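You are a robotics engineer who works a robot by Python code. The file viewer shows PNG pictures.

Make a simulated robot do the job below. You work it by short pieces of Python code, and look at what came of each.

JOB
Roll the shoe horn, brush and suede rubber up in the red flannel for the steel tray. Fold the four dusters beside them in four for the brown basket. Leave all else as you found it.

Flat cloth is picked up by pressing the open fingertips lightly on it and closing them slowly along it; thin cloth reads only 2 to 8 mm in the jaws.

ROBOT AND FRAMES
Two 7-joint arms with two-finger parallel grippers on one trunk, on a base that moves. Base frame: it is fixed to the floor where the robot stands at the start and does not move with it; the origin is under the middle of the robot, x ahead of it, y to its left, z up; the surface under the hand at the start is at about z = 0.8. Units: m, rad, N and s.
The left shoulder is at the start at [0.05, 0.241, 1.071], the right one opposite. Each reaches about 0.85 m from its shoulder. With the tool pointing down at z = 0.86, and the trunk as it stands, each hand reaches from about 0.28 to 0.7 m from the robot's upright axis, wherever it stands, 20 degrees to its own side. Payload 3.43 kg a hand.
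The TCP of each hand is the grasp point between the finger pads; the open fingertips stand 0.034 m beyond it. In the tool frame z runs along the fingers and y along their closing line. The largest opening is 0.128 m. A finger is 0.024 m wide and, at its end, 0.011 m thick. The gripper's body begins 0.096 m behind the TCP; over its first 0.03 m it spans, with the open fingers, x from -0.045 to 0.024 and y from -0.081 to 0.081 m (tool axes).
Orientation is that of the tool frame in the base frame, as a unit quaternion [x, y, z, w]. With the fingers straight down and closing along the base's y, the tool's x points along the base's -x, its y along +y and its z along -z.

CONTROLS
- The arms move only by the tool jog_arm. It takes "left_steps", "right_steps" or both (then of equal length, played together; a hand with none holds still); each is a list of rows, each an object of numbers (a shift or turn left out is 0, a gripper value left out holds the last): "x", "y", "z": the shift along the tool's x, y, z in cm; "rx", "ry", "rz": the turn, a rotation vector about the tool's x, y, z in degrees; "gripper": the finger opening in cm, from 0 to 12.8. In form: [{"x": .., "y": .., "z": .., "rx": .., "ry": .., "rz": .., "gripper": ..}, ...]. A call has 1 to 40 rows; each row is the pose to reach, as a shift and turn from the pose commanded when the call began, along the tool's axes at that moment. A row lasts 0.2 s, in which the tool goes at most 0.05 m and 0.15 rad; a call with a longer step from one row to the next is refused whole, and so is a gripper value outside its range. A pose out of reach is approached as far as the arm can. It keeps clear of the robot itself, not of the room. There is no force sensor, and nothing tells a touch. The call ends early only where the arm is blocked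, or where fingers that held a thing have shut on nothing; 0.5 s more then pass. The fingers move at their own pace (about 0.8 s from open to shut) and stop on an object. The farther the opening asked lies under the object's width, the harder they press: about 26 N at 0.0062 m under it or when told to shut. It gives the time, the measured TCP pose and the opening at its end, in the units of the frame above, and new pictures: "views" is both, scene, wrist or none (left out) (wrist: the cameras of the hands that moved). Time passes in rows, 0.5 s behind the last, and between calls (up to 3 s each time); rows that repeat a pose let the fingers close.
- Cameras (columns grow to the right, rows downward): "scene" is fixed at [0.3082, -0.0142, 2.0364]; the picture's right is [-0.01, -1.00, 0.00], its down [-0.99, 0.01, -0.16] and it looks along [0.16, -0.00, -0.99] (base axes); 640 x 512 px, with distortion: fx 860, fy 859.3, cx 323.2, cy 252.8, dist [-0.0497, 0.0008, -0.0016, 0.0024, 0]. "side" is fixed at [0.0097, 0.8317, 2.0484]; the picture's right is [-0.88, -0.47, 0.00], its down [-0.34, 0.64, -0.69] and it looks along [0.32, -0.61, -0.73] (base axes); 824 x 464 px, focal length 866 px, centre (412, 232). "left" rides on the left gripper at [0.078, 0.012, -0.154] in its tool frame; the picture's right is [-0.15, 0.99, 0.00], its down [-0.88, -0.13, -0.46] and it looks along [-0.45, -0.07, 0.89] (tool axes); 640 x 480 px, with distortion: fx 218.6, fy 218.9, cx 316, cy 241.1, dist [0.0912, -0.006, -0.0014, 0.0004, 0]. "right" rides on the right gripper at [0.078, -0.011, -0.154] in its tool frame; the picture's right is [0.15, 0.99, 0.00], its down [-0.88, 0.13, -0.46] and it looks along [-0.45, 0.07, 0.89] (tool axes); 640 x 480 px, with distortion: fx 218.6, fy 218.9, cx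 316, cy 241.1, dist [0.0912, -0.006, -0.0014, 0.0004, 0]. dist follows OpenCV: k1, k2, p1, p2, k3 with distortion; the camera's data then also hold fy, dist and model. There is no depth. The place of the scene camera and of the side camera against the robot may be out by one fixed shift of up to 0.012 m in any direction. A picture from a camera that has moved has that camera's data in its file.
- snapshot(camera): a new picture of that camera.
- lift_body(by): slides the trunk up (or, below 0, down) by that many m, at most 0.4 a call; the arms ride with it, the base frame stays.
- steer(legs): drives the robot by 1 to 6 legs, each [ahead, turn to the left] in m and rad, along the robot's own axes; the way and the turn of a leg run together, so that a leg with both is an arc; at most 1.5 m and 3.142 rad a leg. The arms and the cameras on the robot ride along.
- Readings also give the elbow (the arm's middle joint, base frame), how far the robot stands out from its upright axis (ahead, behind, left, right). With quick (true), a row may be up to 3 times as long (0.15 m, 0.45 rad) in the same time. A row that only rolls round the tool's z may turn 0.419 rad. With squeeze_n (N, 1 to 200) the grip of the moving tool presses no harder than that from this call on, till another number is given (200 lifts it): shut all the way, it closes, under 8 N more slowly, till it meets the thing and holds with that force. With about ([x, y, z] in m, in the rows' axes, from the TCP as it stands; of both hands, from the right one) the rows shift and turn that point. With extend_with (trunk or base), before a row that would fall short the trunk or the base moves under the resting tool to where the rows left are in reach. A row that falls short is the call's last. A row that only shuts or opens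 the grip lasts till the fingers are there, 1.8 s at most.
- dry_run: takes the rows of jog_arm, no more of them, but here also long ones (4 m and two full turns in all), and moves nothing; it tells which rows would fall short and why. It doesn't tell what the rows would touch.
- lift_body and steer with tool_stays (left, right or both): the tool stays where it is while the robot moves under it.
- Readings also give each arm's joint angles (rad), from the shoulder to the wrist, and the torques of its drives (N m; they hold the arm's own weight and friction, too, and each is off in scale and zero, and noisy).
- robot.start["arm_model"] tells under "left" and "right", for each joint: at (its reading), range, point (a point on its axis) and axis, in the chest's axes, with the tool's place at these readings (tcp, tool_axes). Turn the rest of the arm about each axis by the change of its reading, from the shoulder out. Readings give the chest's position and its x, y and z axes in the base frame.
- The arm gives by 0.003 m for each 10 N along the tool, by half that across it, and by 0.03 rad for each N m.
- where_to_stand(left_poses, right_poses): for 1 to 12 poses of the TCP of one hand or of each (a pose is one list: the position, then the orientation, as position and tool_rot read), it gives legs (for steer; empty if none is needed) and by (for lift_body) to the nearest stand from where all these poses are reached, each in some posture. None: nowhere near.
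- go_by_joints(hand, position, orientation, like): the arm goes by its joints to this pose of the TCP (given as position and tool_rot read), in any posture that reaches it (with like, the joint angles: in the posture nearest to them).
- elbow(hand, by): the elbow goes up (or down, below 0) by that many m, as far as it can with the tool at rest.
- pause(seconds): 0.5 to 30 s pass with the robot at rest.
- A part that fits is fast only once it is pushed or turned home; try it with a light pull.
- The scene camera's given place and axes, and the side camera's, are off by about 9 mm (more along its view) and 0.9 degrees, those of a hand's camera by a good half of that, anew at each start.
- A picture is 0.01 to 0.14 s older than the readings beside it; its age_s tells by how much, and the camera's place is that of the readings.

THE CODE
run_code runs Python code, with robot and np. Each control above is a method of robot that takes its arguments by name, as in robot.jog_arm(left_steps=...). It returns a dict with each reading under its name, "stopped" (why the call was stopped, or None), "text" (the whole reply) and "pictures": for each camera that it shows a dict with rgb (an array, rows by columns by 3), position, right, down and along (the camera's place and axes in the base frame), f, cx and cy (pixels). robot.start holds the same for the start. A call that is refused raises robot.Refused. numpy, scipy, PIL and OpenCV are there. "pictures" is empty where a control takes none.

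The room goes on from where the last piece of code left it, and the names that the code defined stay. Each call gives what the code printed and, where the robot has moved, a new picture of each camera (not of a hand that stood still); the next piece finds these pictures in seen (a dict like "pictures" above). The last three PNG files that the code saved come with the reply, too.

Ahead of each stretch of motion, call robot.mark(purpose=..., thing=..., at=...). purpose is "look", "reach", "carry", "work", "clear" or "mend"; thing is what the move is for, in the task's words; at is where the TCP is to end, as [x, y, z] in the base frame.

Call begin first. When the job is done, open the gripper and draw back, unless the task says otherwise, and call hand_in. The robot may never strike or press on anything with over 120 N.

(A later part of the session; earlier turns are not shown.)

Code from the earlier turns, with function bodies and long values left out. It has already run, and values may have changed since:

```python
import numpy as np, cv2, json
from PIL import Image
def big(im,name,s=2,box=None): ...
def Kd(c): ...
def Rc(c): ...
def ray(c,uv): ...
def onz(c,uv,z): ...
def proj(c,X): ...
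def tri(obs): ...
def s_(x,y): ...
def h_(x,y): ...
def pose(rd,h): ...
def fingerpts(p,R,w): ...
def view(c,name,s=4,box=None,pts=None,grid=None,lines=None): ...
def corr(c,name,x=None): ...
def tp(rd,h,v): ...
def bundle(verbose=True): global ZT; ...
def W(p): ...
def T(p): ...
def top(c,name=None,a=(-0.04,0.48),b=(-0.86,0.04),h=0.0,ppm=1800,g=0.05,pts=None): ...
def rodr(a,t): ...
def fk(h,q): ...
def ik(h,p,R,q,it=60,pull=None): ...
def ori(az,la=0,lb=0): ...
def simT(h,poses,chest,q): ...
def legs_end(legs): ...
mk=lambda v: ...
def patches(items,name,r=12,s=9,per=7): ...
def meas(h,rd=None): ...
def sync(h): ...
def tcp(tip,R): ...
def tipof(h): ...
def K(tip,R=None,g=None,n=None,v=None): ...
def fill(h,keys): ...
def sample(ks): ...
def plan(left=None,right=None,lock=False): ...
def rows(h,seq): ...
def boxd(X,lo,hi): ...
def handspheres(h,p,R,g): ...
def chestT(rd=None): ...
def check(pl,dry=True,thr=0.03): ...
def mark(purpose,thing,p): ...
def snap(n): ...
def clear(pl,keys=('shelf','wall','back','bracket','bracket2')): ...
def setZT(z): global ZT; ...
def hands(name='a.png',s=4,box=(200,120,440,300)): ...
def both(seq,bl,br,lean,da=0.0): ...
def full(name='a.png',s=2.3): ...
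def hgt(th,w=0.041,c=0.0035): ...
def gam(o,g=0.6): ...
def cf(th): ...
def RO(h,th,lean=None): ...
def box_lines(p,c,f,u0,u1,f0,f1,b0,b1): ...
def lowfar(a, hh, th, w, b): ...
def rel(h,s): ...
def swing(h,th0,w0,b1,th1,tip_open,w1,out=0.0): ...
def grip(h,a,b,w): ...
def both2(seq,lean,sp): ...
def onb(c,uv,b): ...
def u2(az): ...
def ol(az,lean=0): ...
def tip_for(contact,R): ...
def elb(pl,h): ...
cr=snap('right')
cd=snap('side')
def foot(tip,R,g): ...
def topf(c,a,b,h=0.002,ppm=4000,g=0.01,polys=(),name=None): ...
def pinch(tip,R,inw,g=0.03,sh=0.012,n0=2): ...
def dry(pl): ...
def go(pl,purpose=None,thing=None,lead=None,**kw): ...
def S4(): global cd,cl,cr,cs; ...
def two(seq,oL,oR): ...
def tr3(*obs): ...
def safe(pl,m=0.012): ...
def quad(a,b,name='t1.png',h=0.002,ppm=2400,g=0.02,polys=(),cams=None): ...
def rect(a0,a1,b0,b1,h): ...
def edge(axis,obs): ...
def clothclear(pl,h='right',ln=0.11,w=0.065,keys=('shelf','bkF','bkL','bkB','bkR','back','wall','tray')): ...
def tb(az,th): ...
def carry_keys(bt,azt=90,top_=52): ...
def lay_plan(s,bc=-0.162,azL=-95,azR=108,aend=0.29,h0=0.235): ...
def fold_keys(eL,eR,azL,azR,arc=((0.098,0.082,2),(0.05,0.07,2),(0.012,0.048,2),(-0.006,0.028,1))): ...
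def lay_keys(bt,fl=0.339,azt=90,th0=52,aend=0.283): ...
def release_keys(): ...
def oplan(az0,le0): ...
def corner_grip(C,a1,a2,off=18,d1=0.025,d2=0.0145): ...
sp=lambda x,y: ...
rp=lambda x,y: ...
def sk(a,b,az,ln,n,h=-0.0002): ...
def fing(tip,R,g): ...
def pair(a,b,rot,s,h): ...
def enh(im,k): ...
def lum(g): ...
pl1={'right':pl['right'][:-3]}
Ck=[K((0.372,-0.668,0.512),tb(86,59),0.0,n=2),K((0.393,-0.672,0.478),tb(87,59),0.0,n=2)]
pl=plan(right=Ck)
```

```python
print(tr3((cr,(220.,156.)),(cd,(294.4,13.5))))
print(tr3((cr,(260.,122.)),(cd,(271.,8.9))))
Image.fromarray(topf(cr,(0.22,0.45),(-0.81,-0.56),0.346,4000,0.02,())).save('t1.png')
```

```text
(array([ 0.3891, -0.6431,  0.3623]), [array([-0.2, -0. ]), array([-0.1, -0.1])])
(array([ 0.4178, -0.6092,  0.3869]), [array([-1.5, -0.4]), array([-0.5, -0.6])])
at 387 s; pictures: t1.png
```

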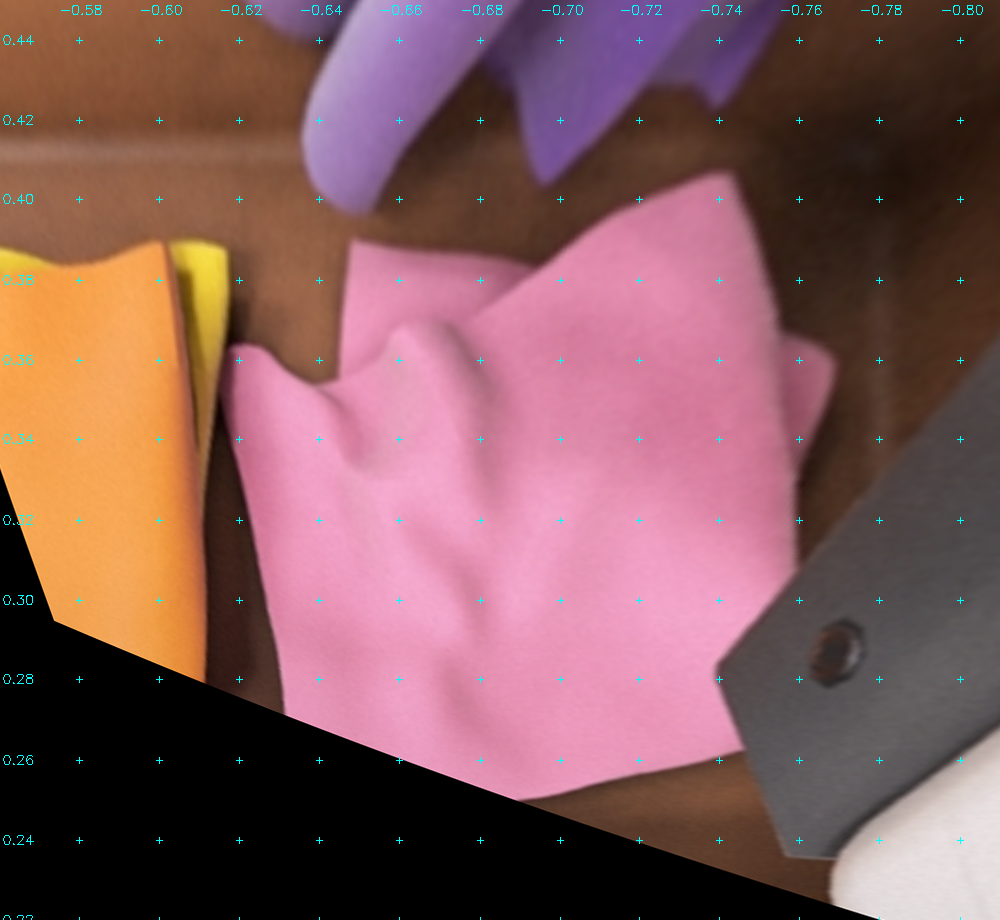

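```python
Ck=[K((0.391,-0.674,0.456),tb(87,58),0.0,n=2),K((0.379,-0.692,0.445),tb(88,56),0.0,n=2),K((0.351,-0.706,0.435),tb(89,51),0.0,n=2),K((0.316,-0.709,0.417),tb(90,44),0.0,n=2)]
pl=plan(right=Ck);check(pl,dry=False,thr=0.04);safe(pl,0.015)
rd=go(pl,'carry','purple duster')
S4()
Image.fromarray(cv2.resize(cr['rgb'][60:300,140:440],None,fx=5,fy=5,interpolation=cv2.INTER_CUBIC)).save('t1.png')
Image.fromarray(cv2.resize(cd['rgb'][0:100,250:420],None,fx=9,fy=9,interpolation=cv2.INTER_CUBIC)).save('t2.png')
```

```text
right 8 rows; ikerr 0.000 lim 0.50 (6, 7) q [ 2.33  0.88 -1.66  0.7  -1.49  1.51 -1.76] near: {}
hands apart 0.501 at row 0
right t=389.5 tip [ 0.3173 -0.7098  0.4157] off mm [ 1.3 -0.8 -1.3] rot 0.0 grip 0.0032 elbow [-0.09 -0.63  0.42] q [ 2.34  0.87 -1.7   0.69 -1.46  1.49 -1.77] tq [10.91, -8.78, 3.01, -0.82, -0.05, -0.61, 0.2]
at 390 s; pictures: scene, right, side, t1.png, t2.png
```

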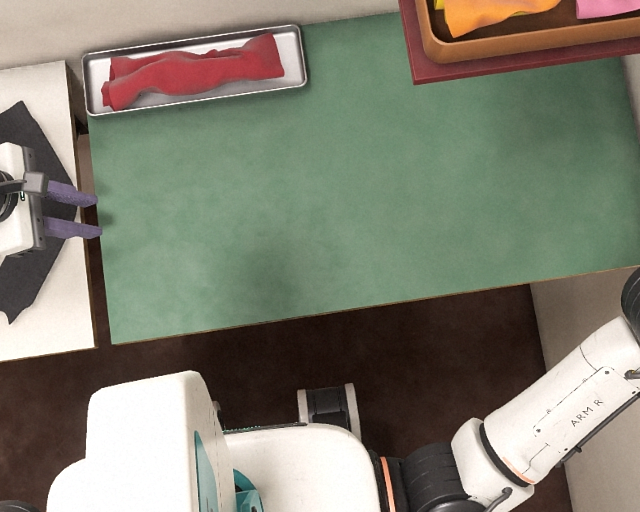

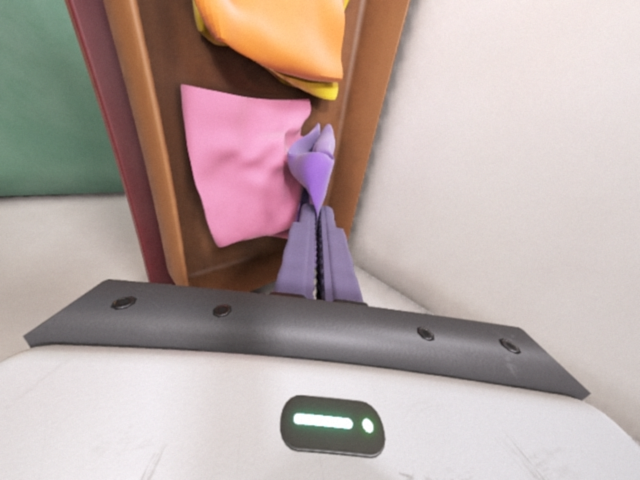

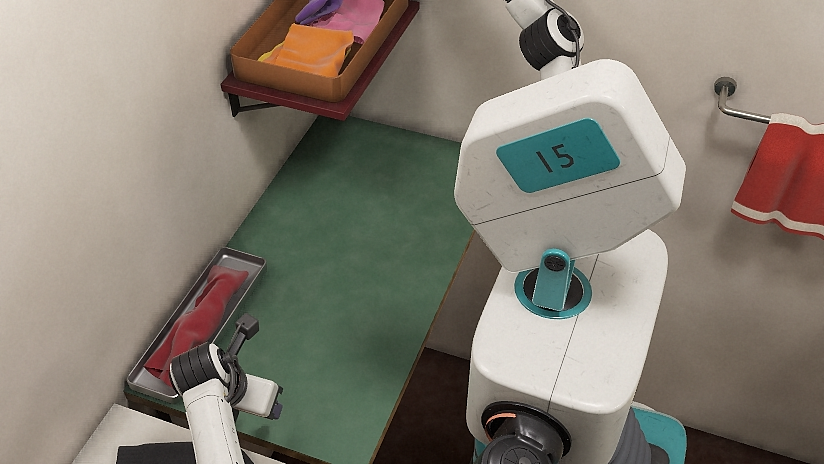

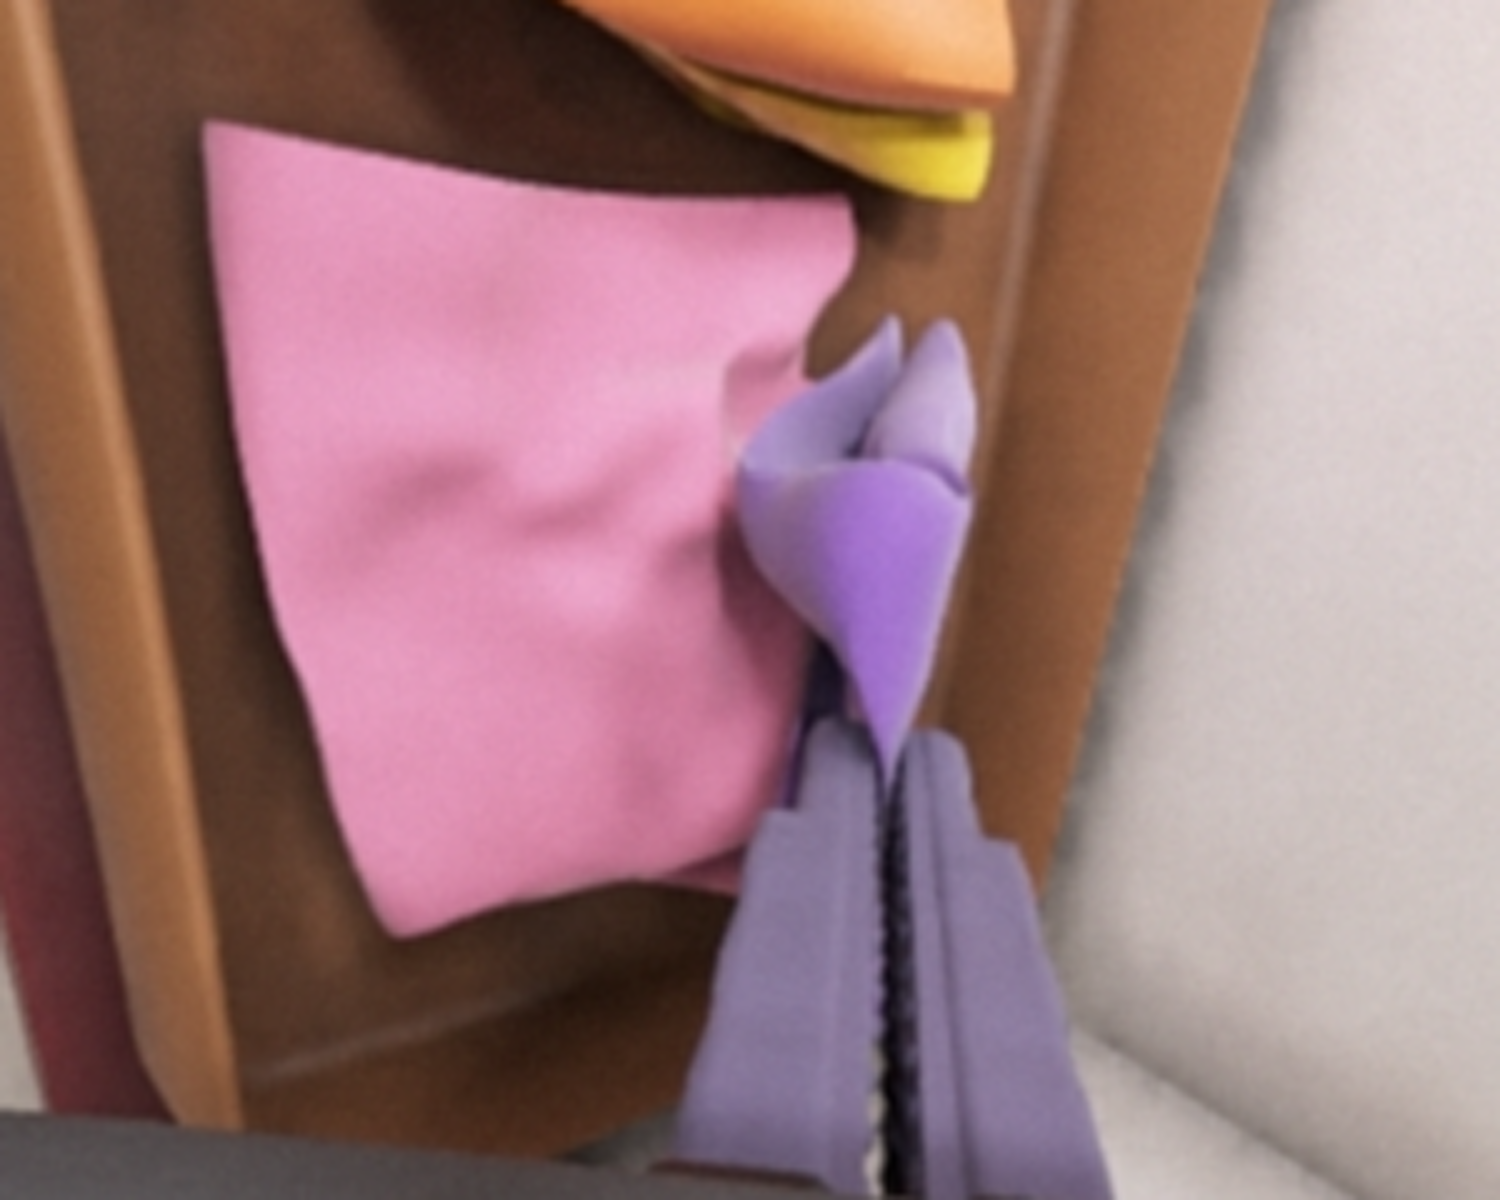

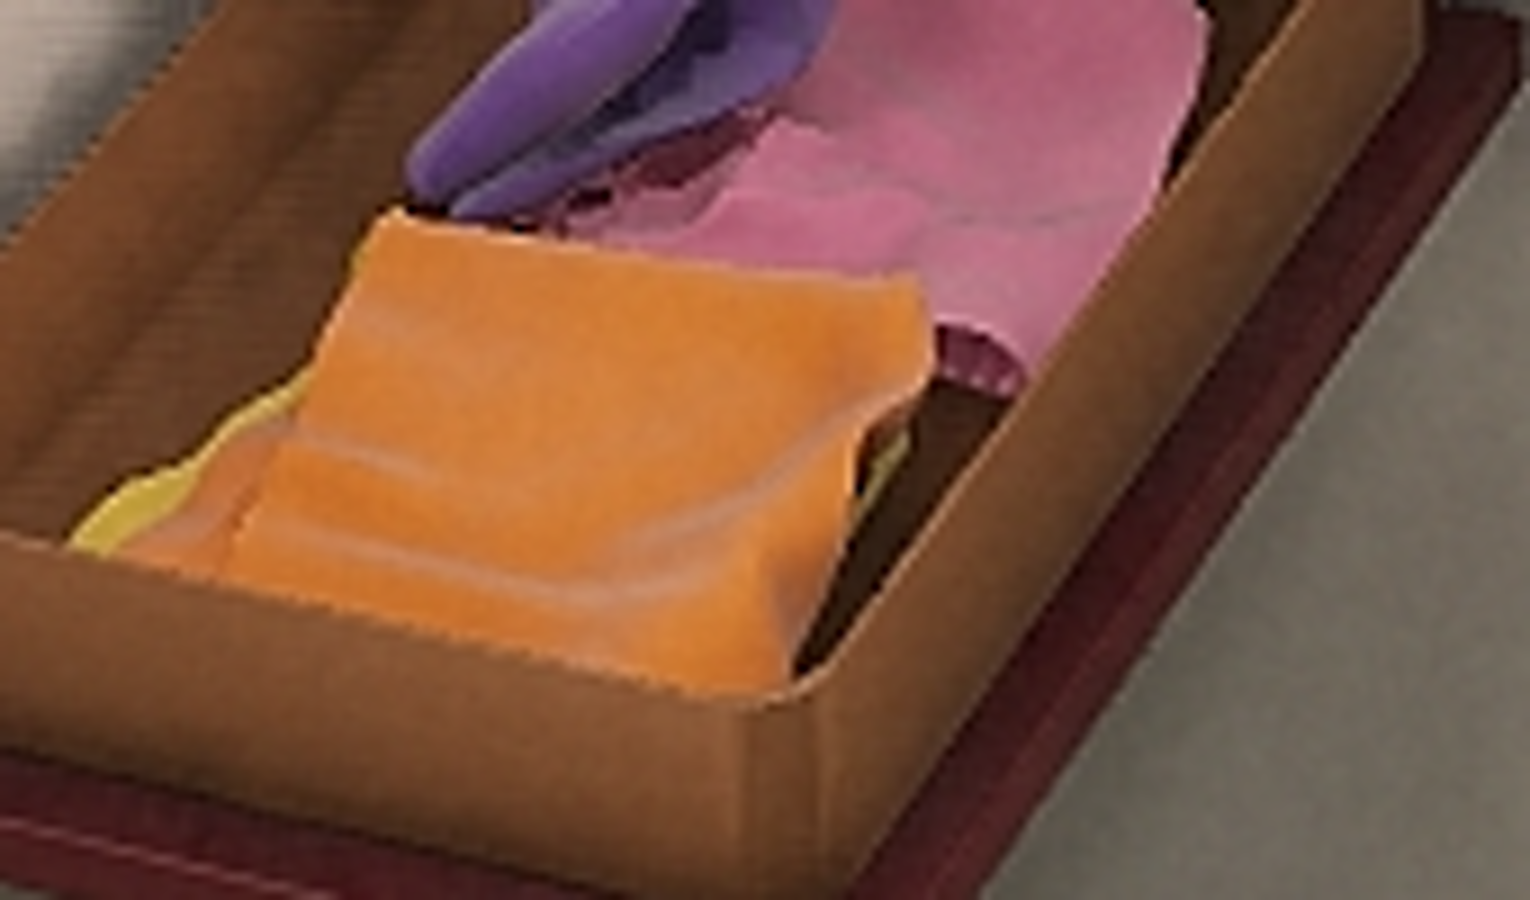

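```python
Ck=[K((0.296,-0.708,0.395),tb(90,36),0.0,n=2),K((0.280,-0.706,0.370),tb(90,29),0.0,n=3)]
pl=plan(right=Ck);check(pl,dry=False,thr=0.04);safe(pl,0.012)
rd=go(pl,'carry','purple duster')
S4()
Image.fromarray(cv2.resize(cr['rgb'][60:300,180:480],None,fx=5,fy=5,interpolation=cv2.INTER_CUBIC)).save('t1.png')
Image.fromarray(cv2.resize(cd['rgb'][0:100,250:420],None,fx=9,fy=9,interpolation=cv2.INTER_CUBIC)).save('t2.png')
Image.fromarray(topf(cr,(0.20,0.45),(-0.81,-0.56),0.358,4000,0.02,())).save('t3.png')
```

```text
right 5 rows; ikerr 0.000 lim 0.30 (6, 4) q [ 2.32  0.8  -1.76  0.58 -1.46  1.71 -1.81] near: {'bkF': (0.022, 4, 'hand27')}
hands apart 0.502 at row 4
right t=391.0 tip [ 0.281  -0.7063  0.3686] off mm [ 1.2 -0.4 -1.3] rot 0.3 grip 0.0032 elbow [-0.07 -0.61  0.43] q [ 2.31  0.78 -1.75  0.56 -1.46  1.71 -1.82] tq [11.57, -8.49, 2.31, -1.06, -0.02, -0.32, 0.1]
at 391 s; pictures: scene, right, side, t1.png, t2.png, t3.png
```

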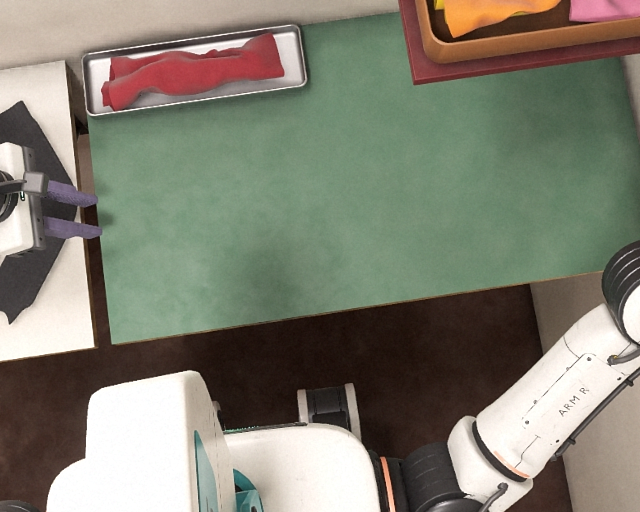

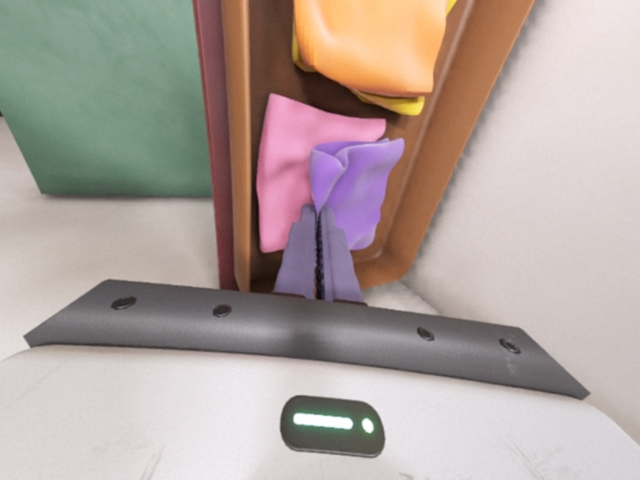

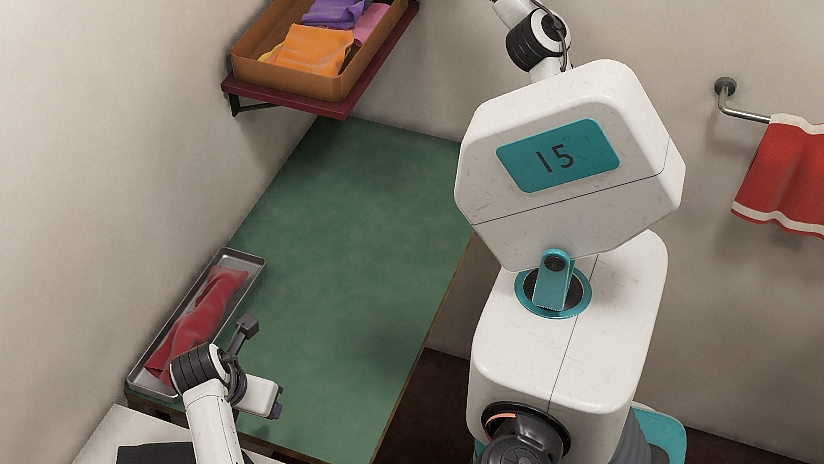

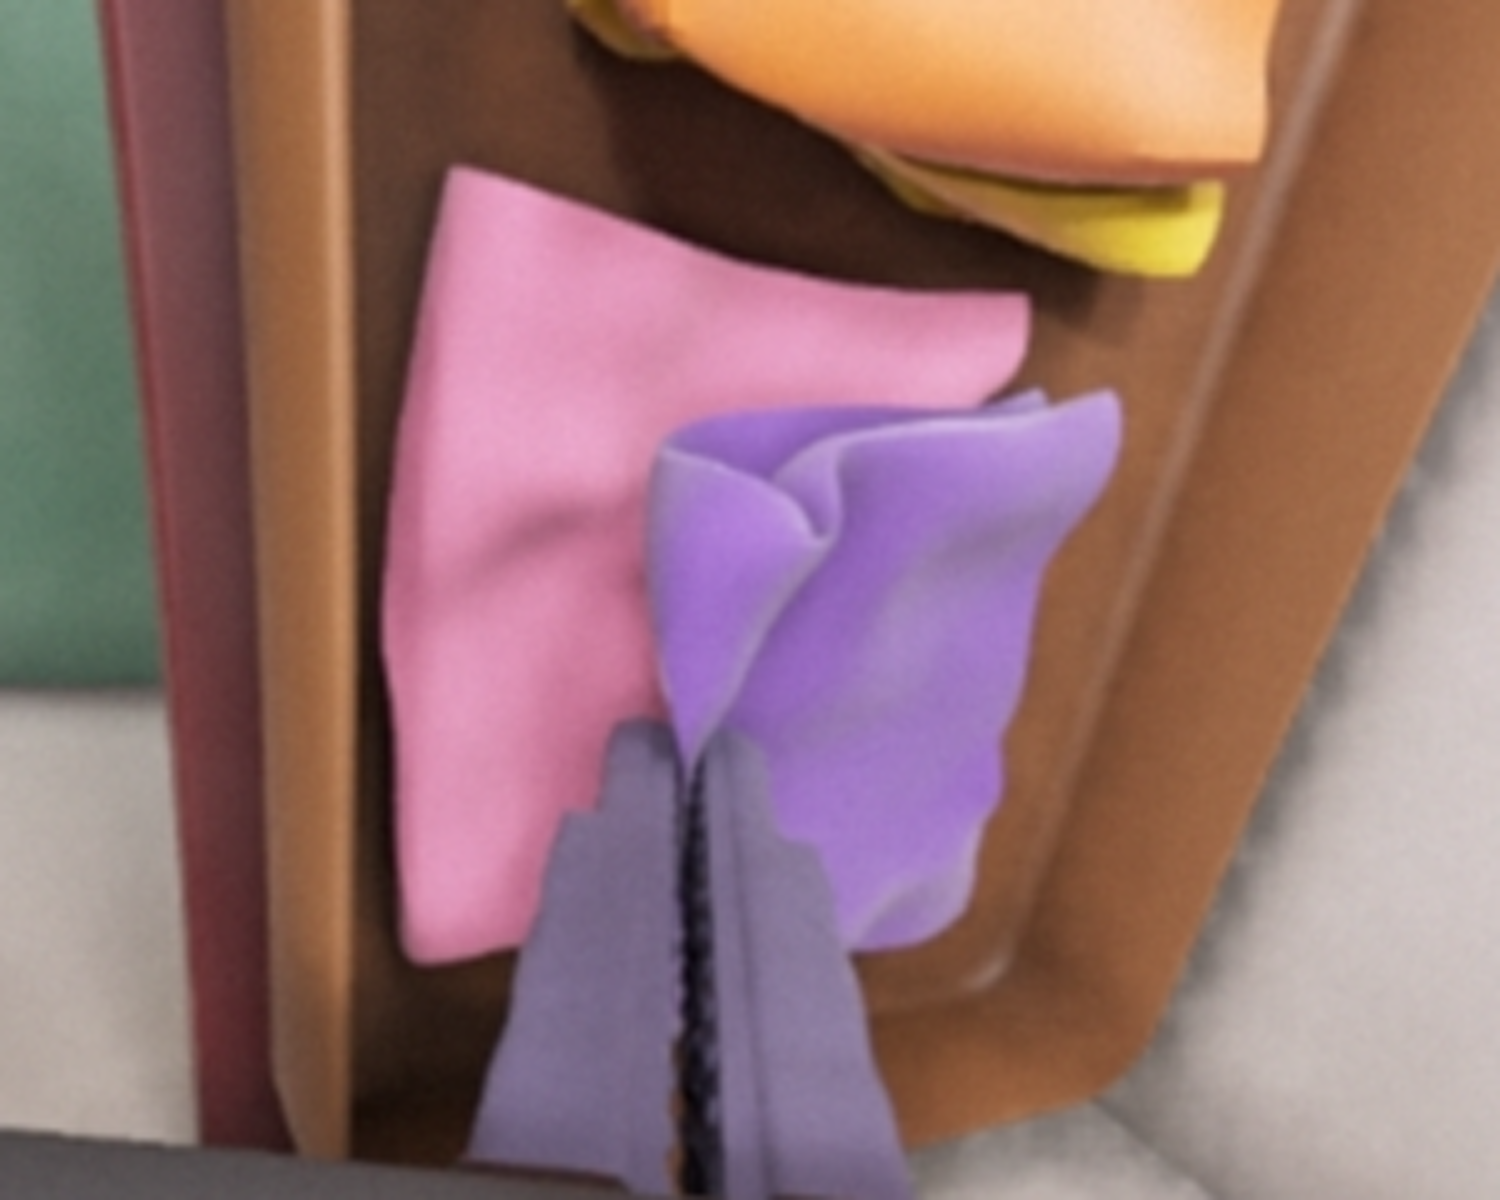

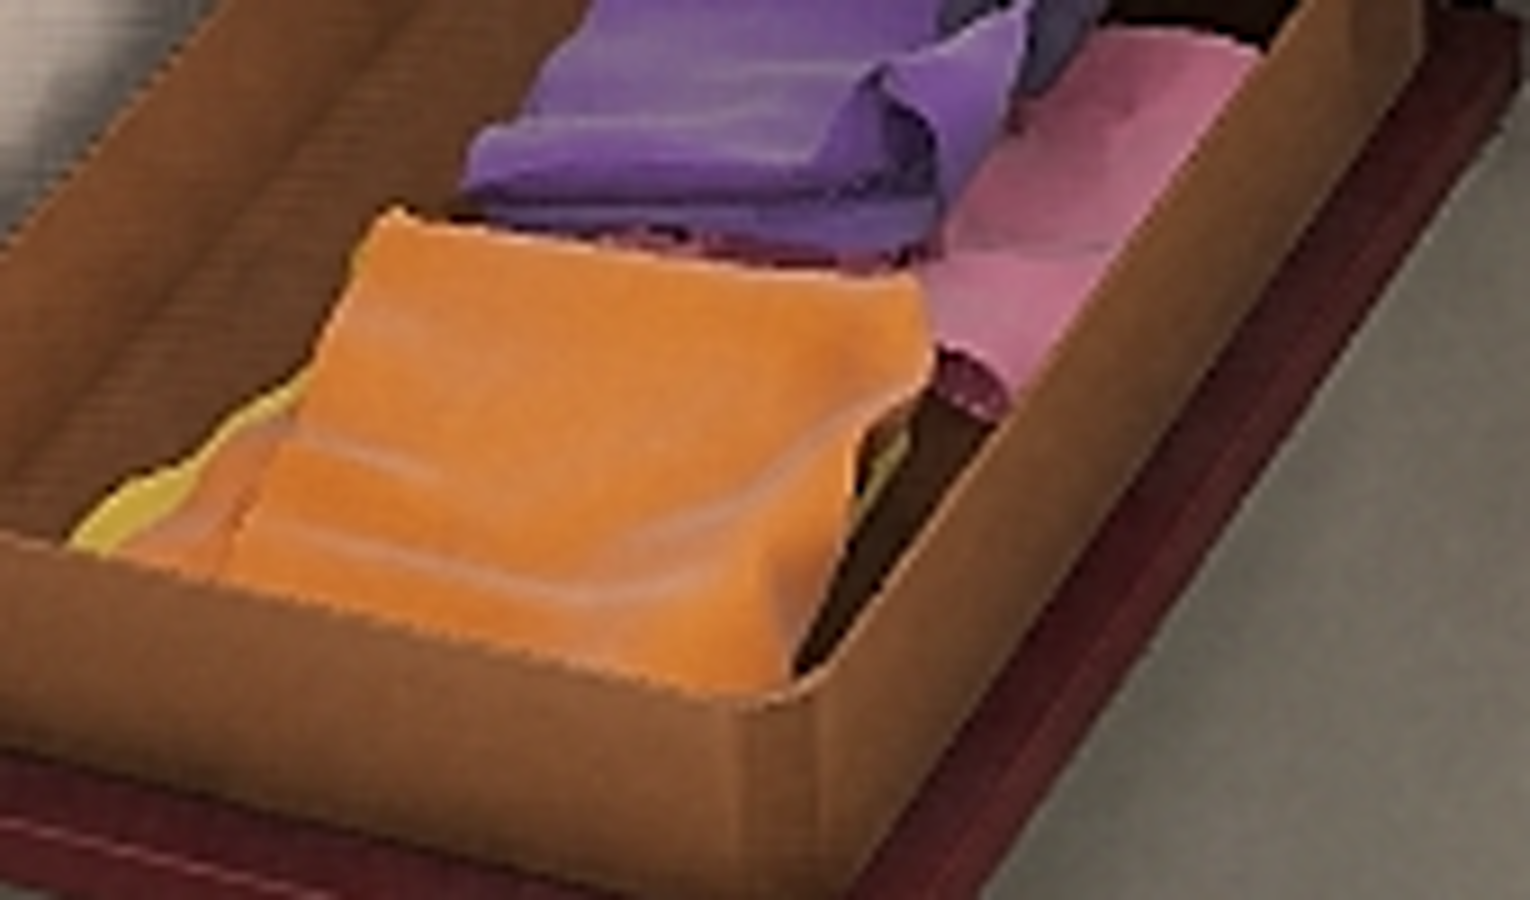

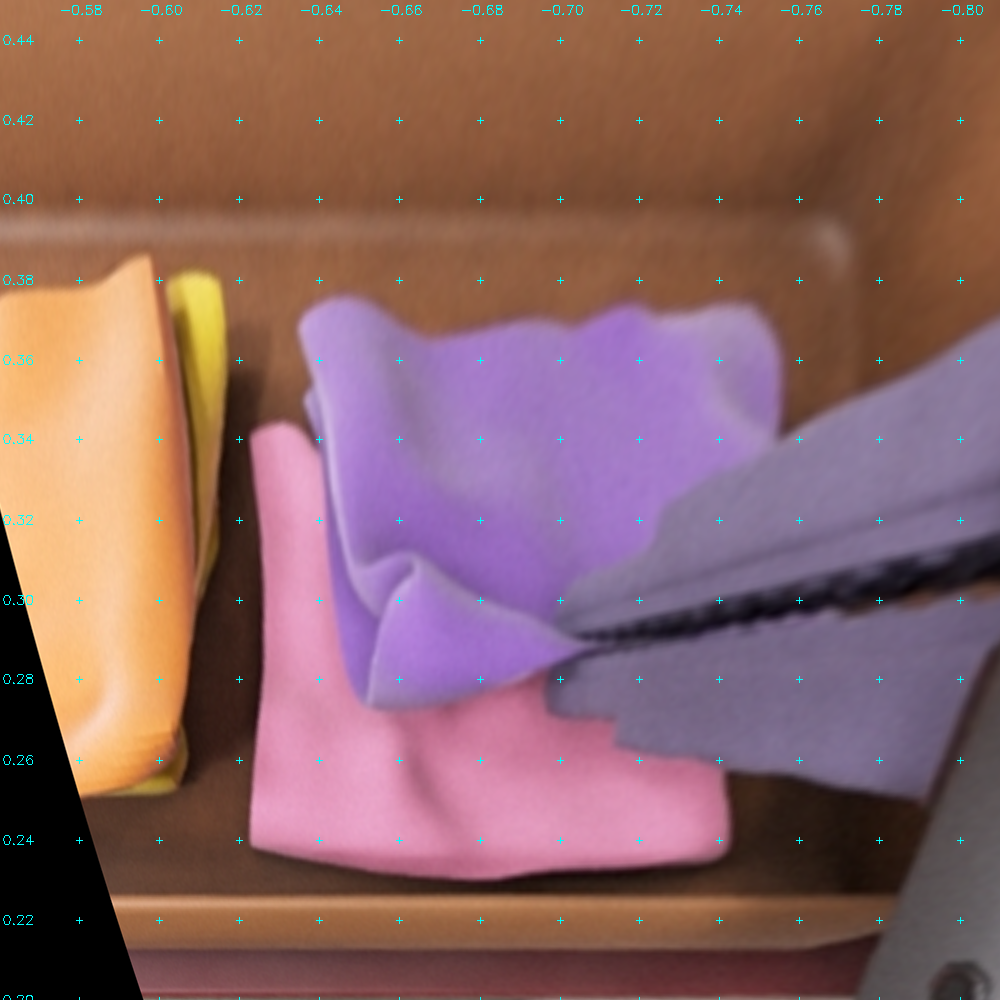

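```python
t0=tipof('right');R_=tb(90,38);zt=R_.apply([0,0,1]);y=R_.apply([0,1,0]);up=y*np.sign(y[2])
Rk=[K(t0+[0,0,0.001],tb(90,35),0.0,n=1),K(t0+0.003*up,R_,0.017,n=3),K(t0+0.007*up-0.04*zt,R_,0.02,n=2),K(t0+0.016*up-0.09*zt,tb(90,35),0.024,n=2)]
pl=plan(right=Rk);check(pl,dry=False,thr=0.04);safe(pl,0.006)
rd=go(pl,'clear','purple duster',squeeze_n=40)
S4()
Image.fromarray(cv2.resize(cr['rgb'][20:300,140:480],None,fx=4.5,fy=4.5,interpolation=cv2.INTER_CUBIC)).save('t1.png')
Image.fromarray(cv2.resize(cd['rgb'][0:100,250:420],None,fx=9,fy=9,interpolation=cv2.INTER_CUBIC)).save('t2.png')
Image.fromarray(topf(cr,(0.20,0.45),(-0.81,-0.56),0.36,4000,0.02,())).save('t3.png')
```

```text
right 8 rows; ikerr 0.000 lim 0.21 (6, 7) q [ 2.49  0.8  -1.72  0.59 -1.5   1.79 -1.81] near: {'bkF': (0.008, 3, 'hand27')}
hands apart 0.509 at row 7
right t=393.0 tip [ 0.2388 -0.7067  0.45  ] off mm [ 1.7 -0.9 -0.7] rot 0.4 grip 0.0244 elbow [-0.1  -0.61  0.46] q [ 2.48  0.79 -1.7   0.55 -1.52  1.8  -1.83] tq [9.73, -9.77, 1.67, 0.11, -0.06, -0.55, 0.14]
at 393 s; pictures: scene, right, side, t1.png, t2.png, t3.png
```

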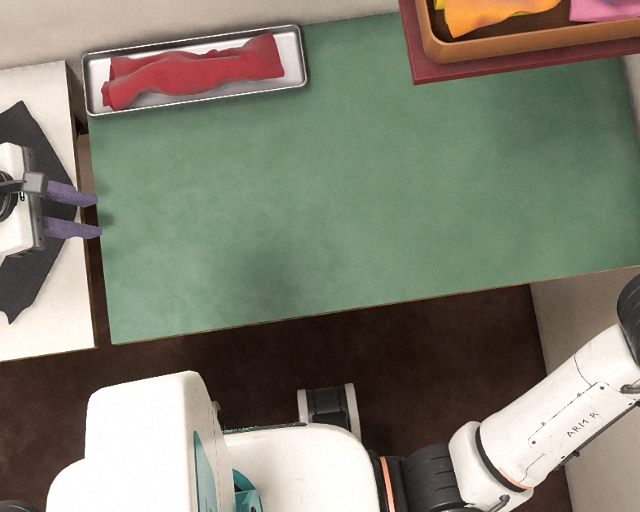

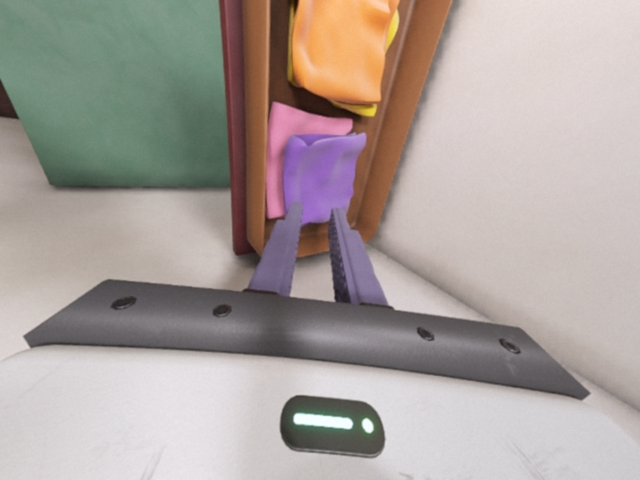

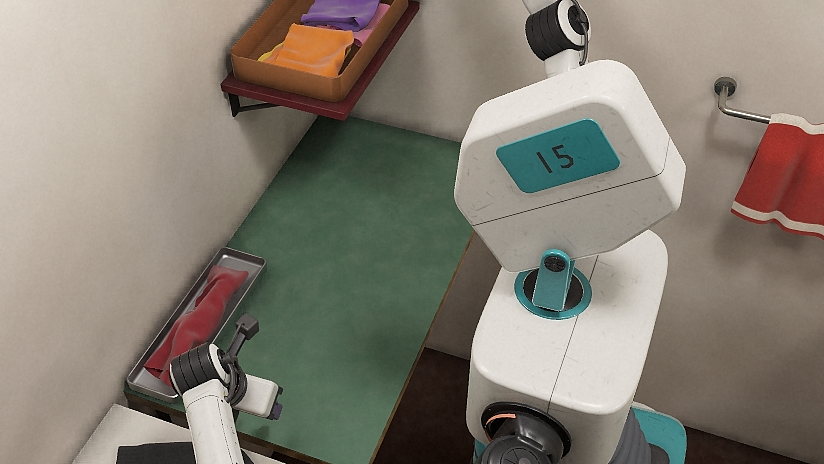

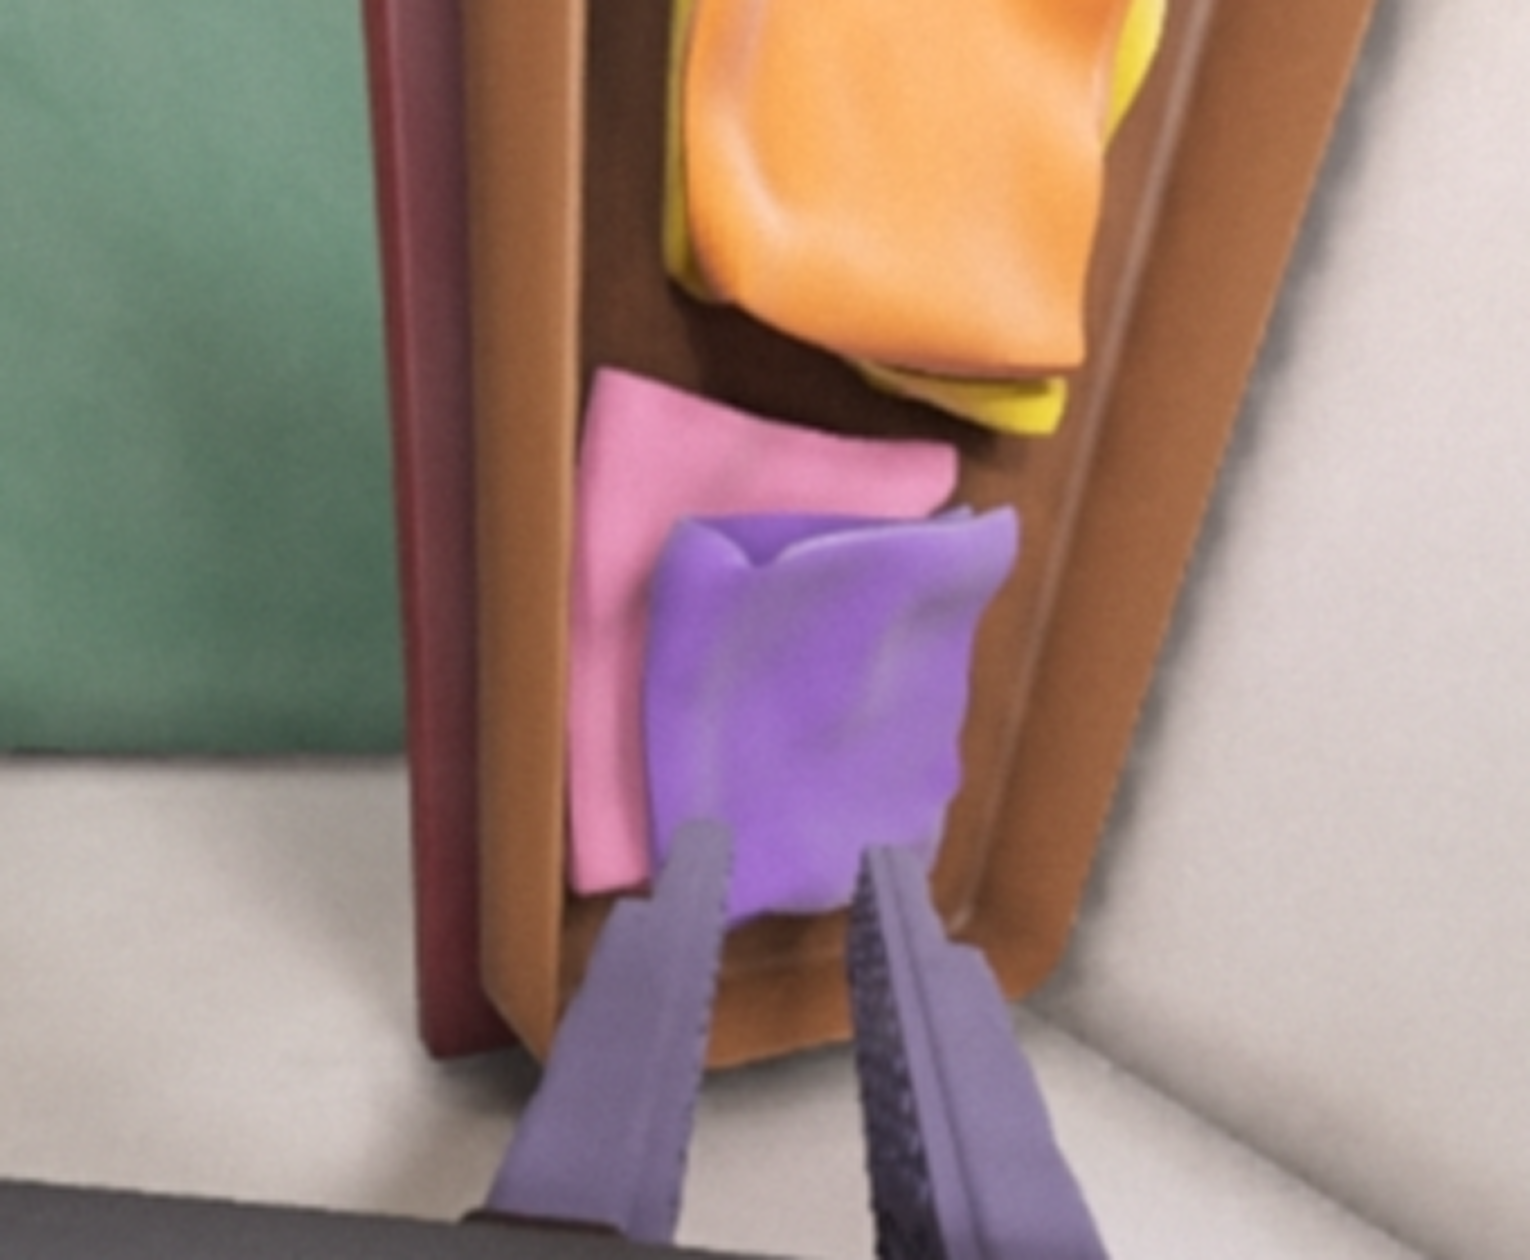

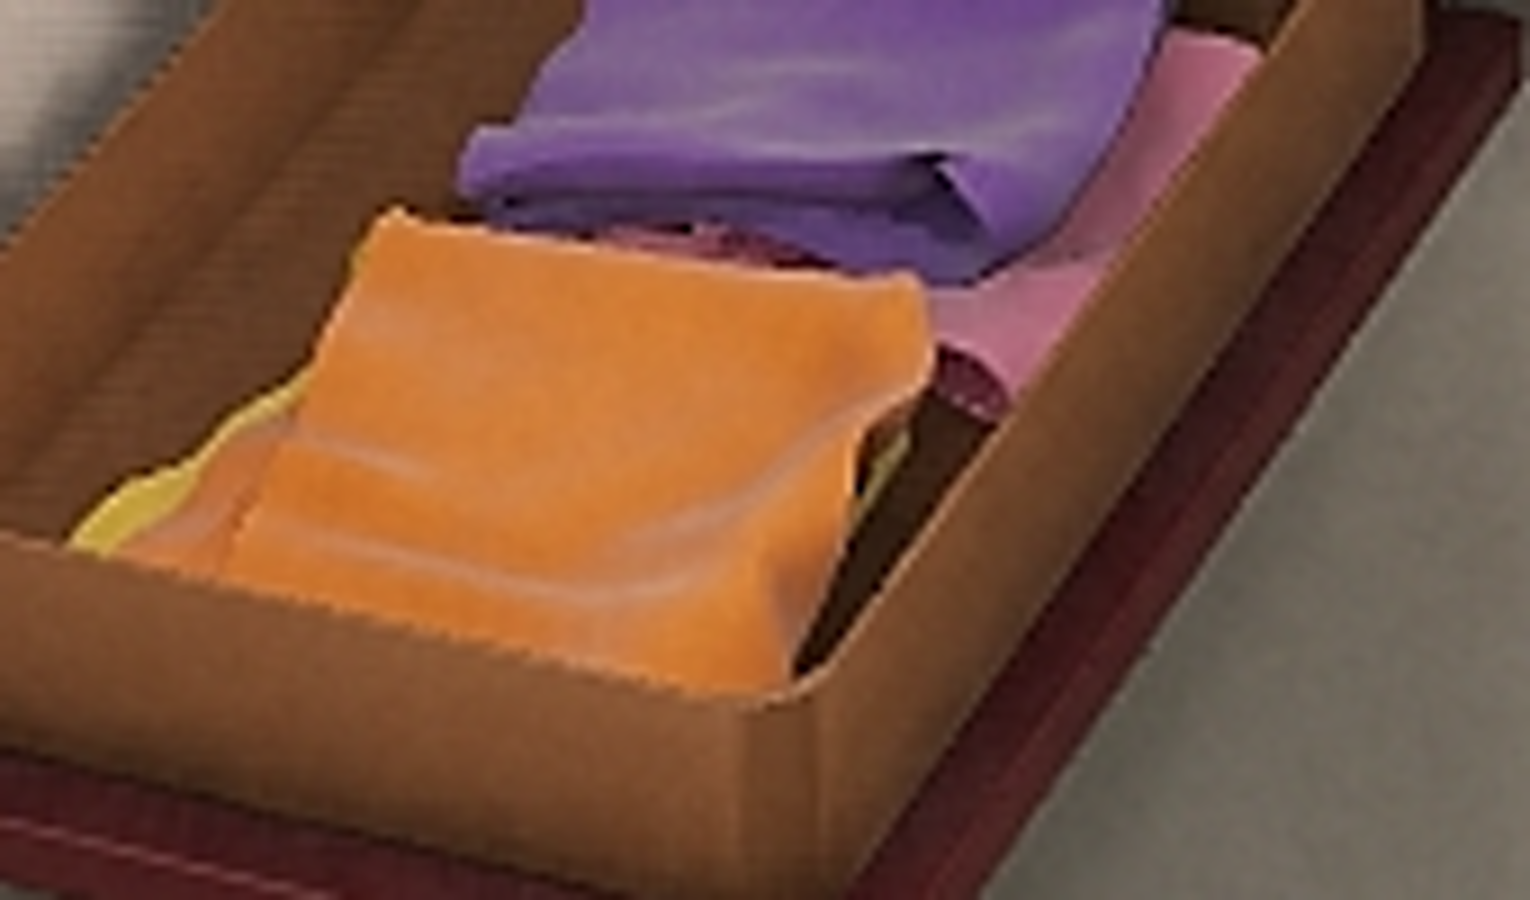

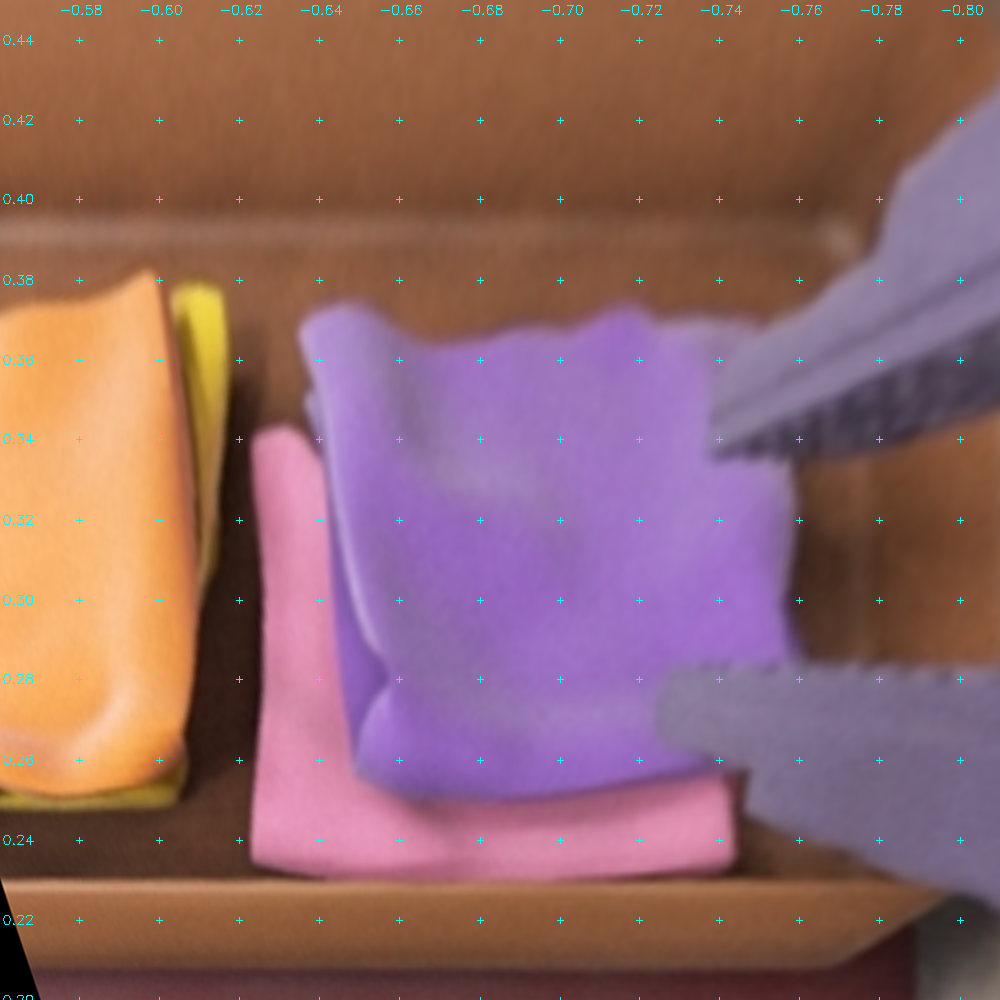

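```python
st=[snap('side')['rgb'].astype(float) for _ in range(8)]
av=np.mean(st,0)
im=cv2.resize(av[0:55,290:400].astype(np.float32),None,fx=16,fy=16,interpolation=cv2.INTER_LANCZOS4)
Image.fromarray((255*np.clip(im/200,0,1)**0.8).astype(np.uint8)).save('t1.png')
st=[snap('right')['rgb'].astype(float) for _ in range(8)]
av=np.mean(st,0)
im=cv2.resize(av[90:240,255:385].astype(np.float32),None,fx=9,fy=9,interpolation=cv2.INTER_LANCZOS4)
Image.fromarray(np.clip(im,0,255).astype(np.uint8)).save('t2.png')
Image.fromarray(topf(cd,(0.21,0.43),(-0.76,-0.56),0.346,5000,0.02,())).save('t3.png')
```

```text
at 393 s; pictures: t1.png, t2.png, t3.png
```

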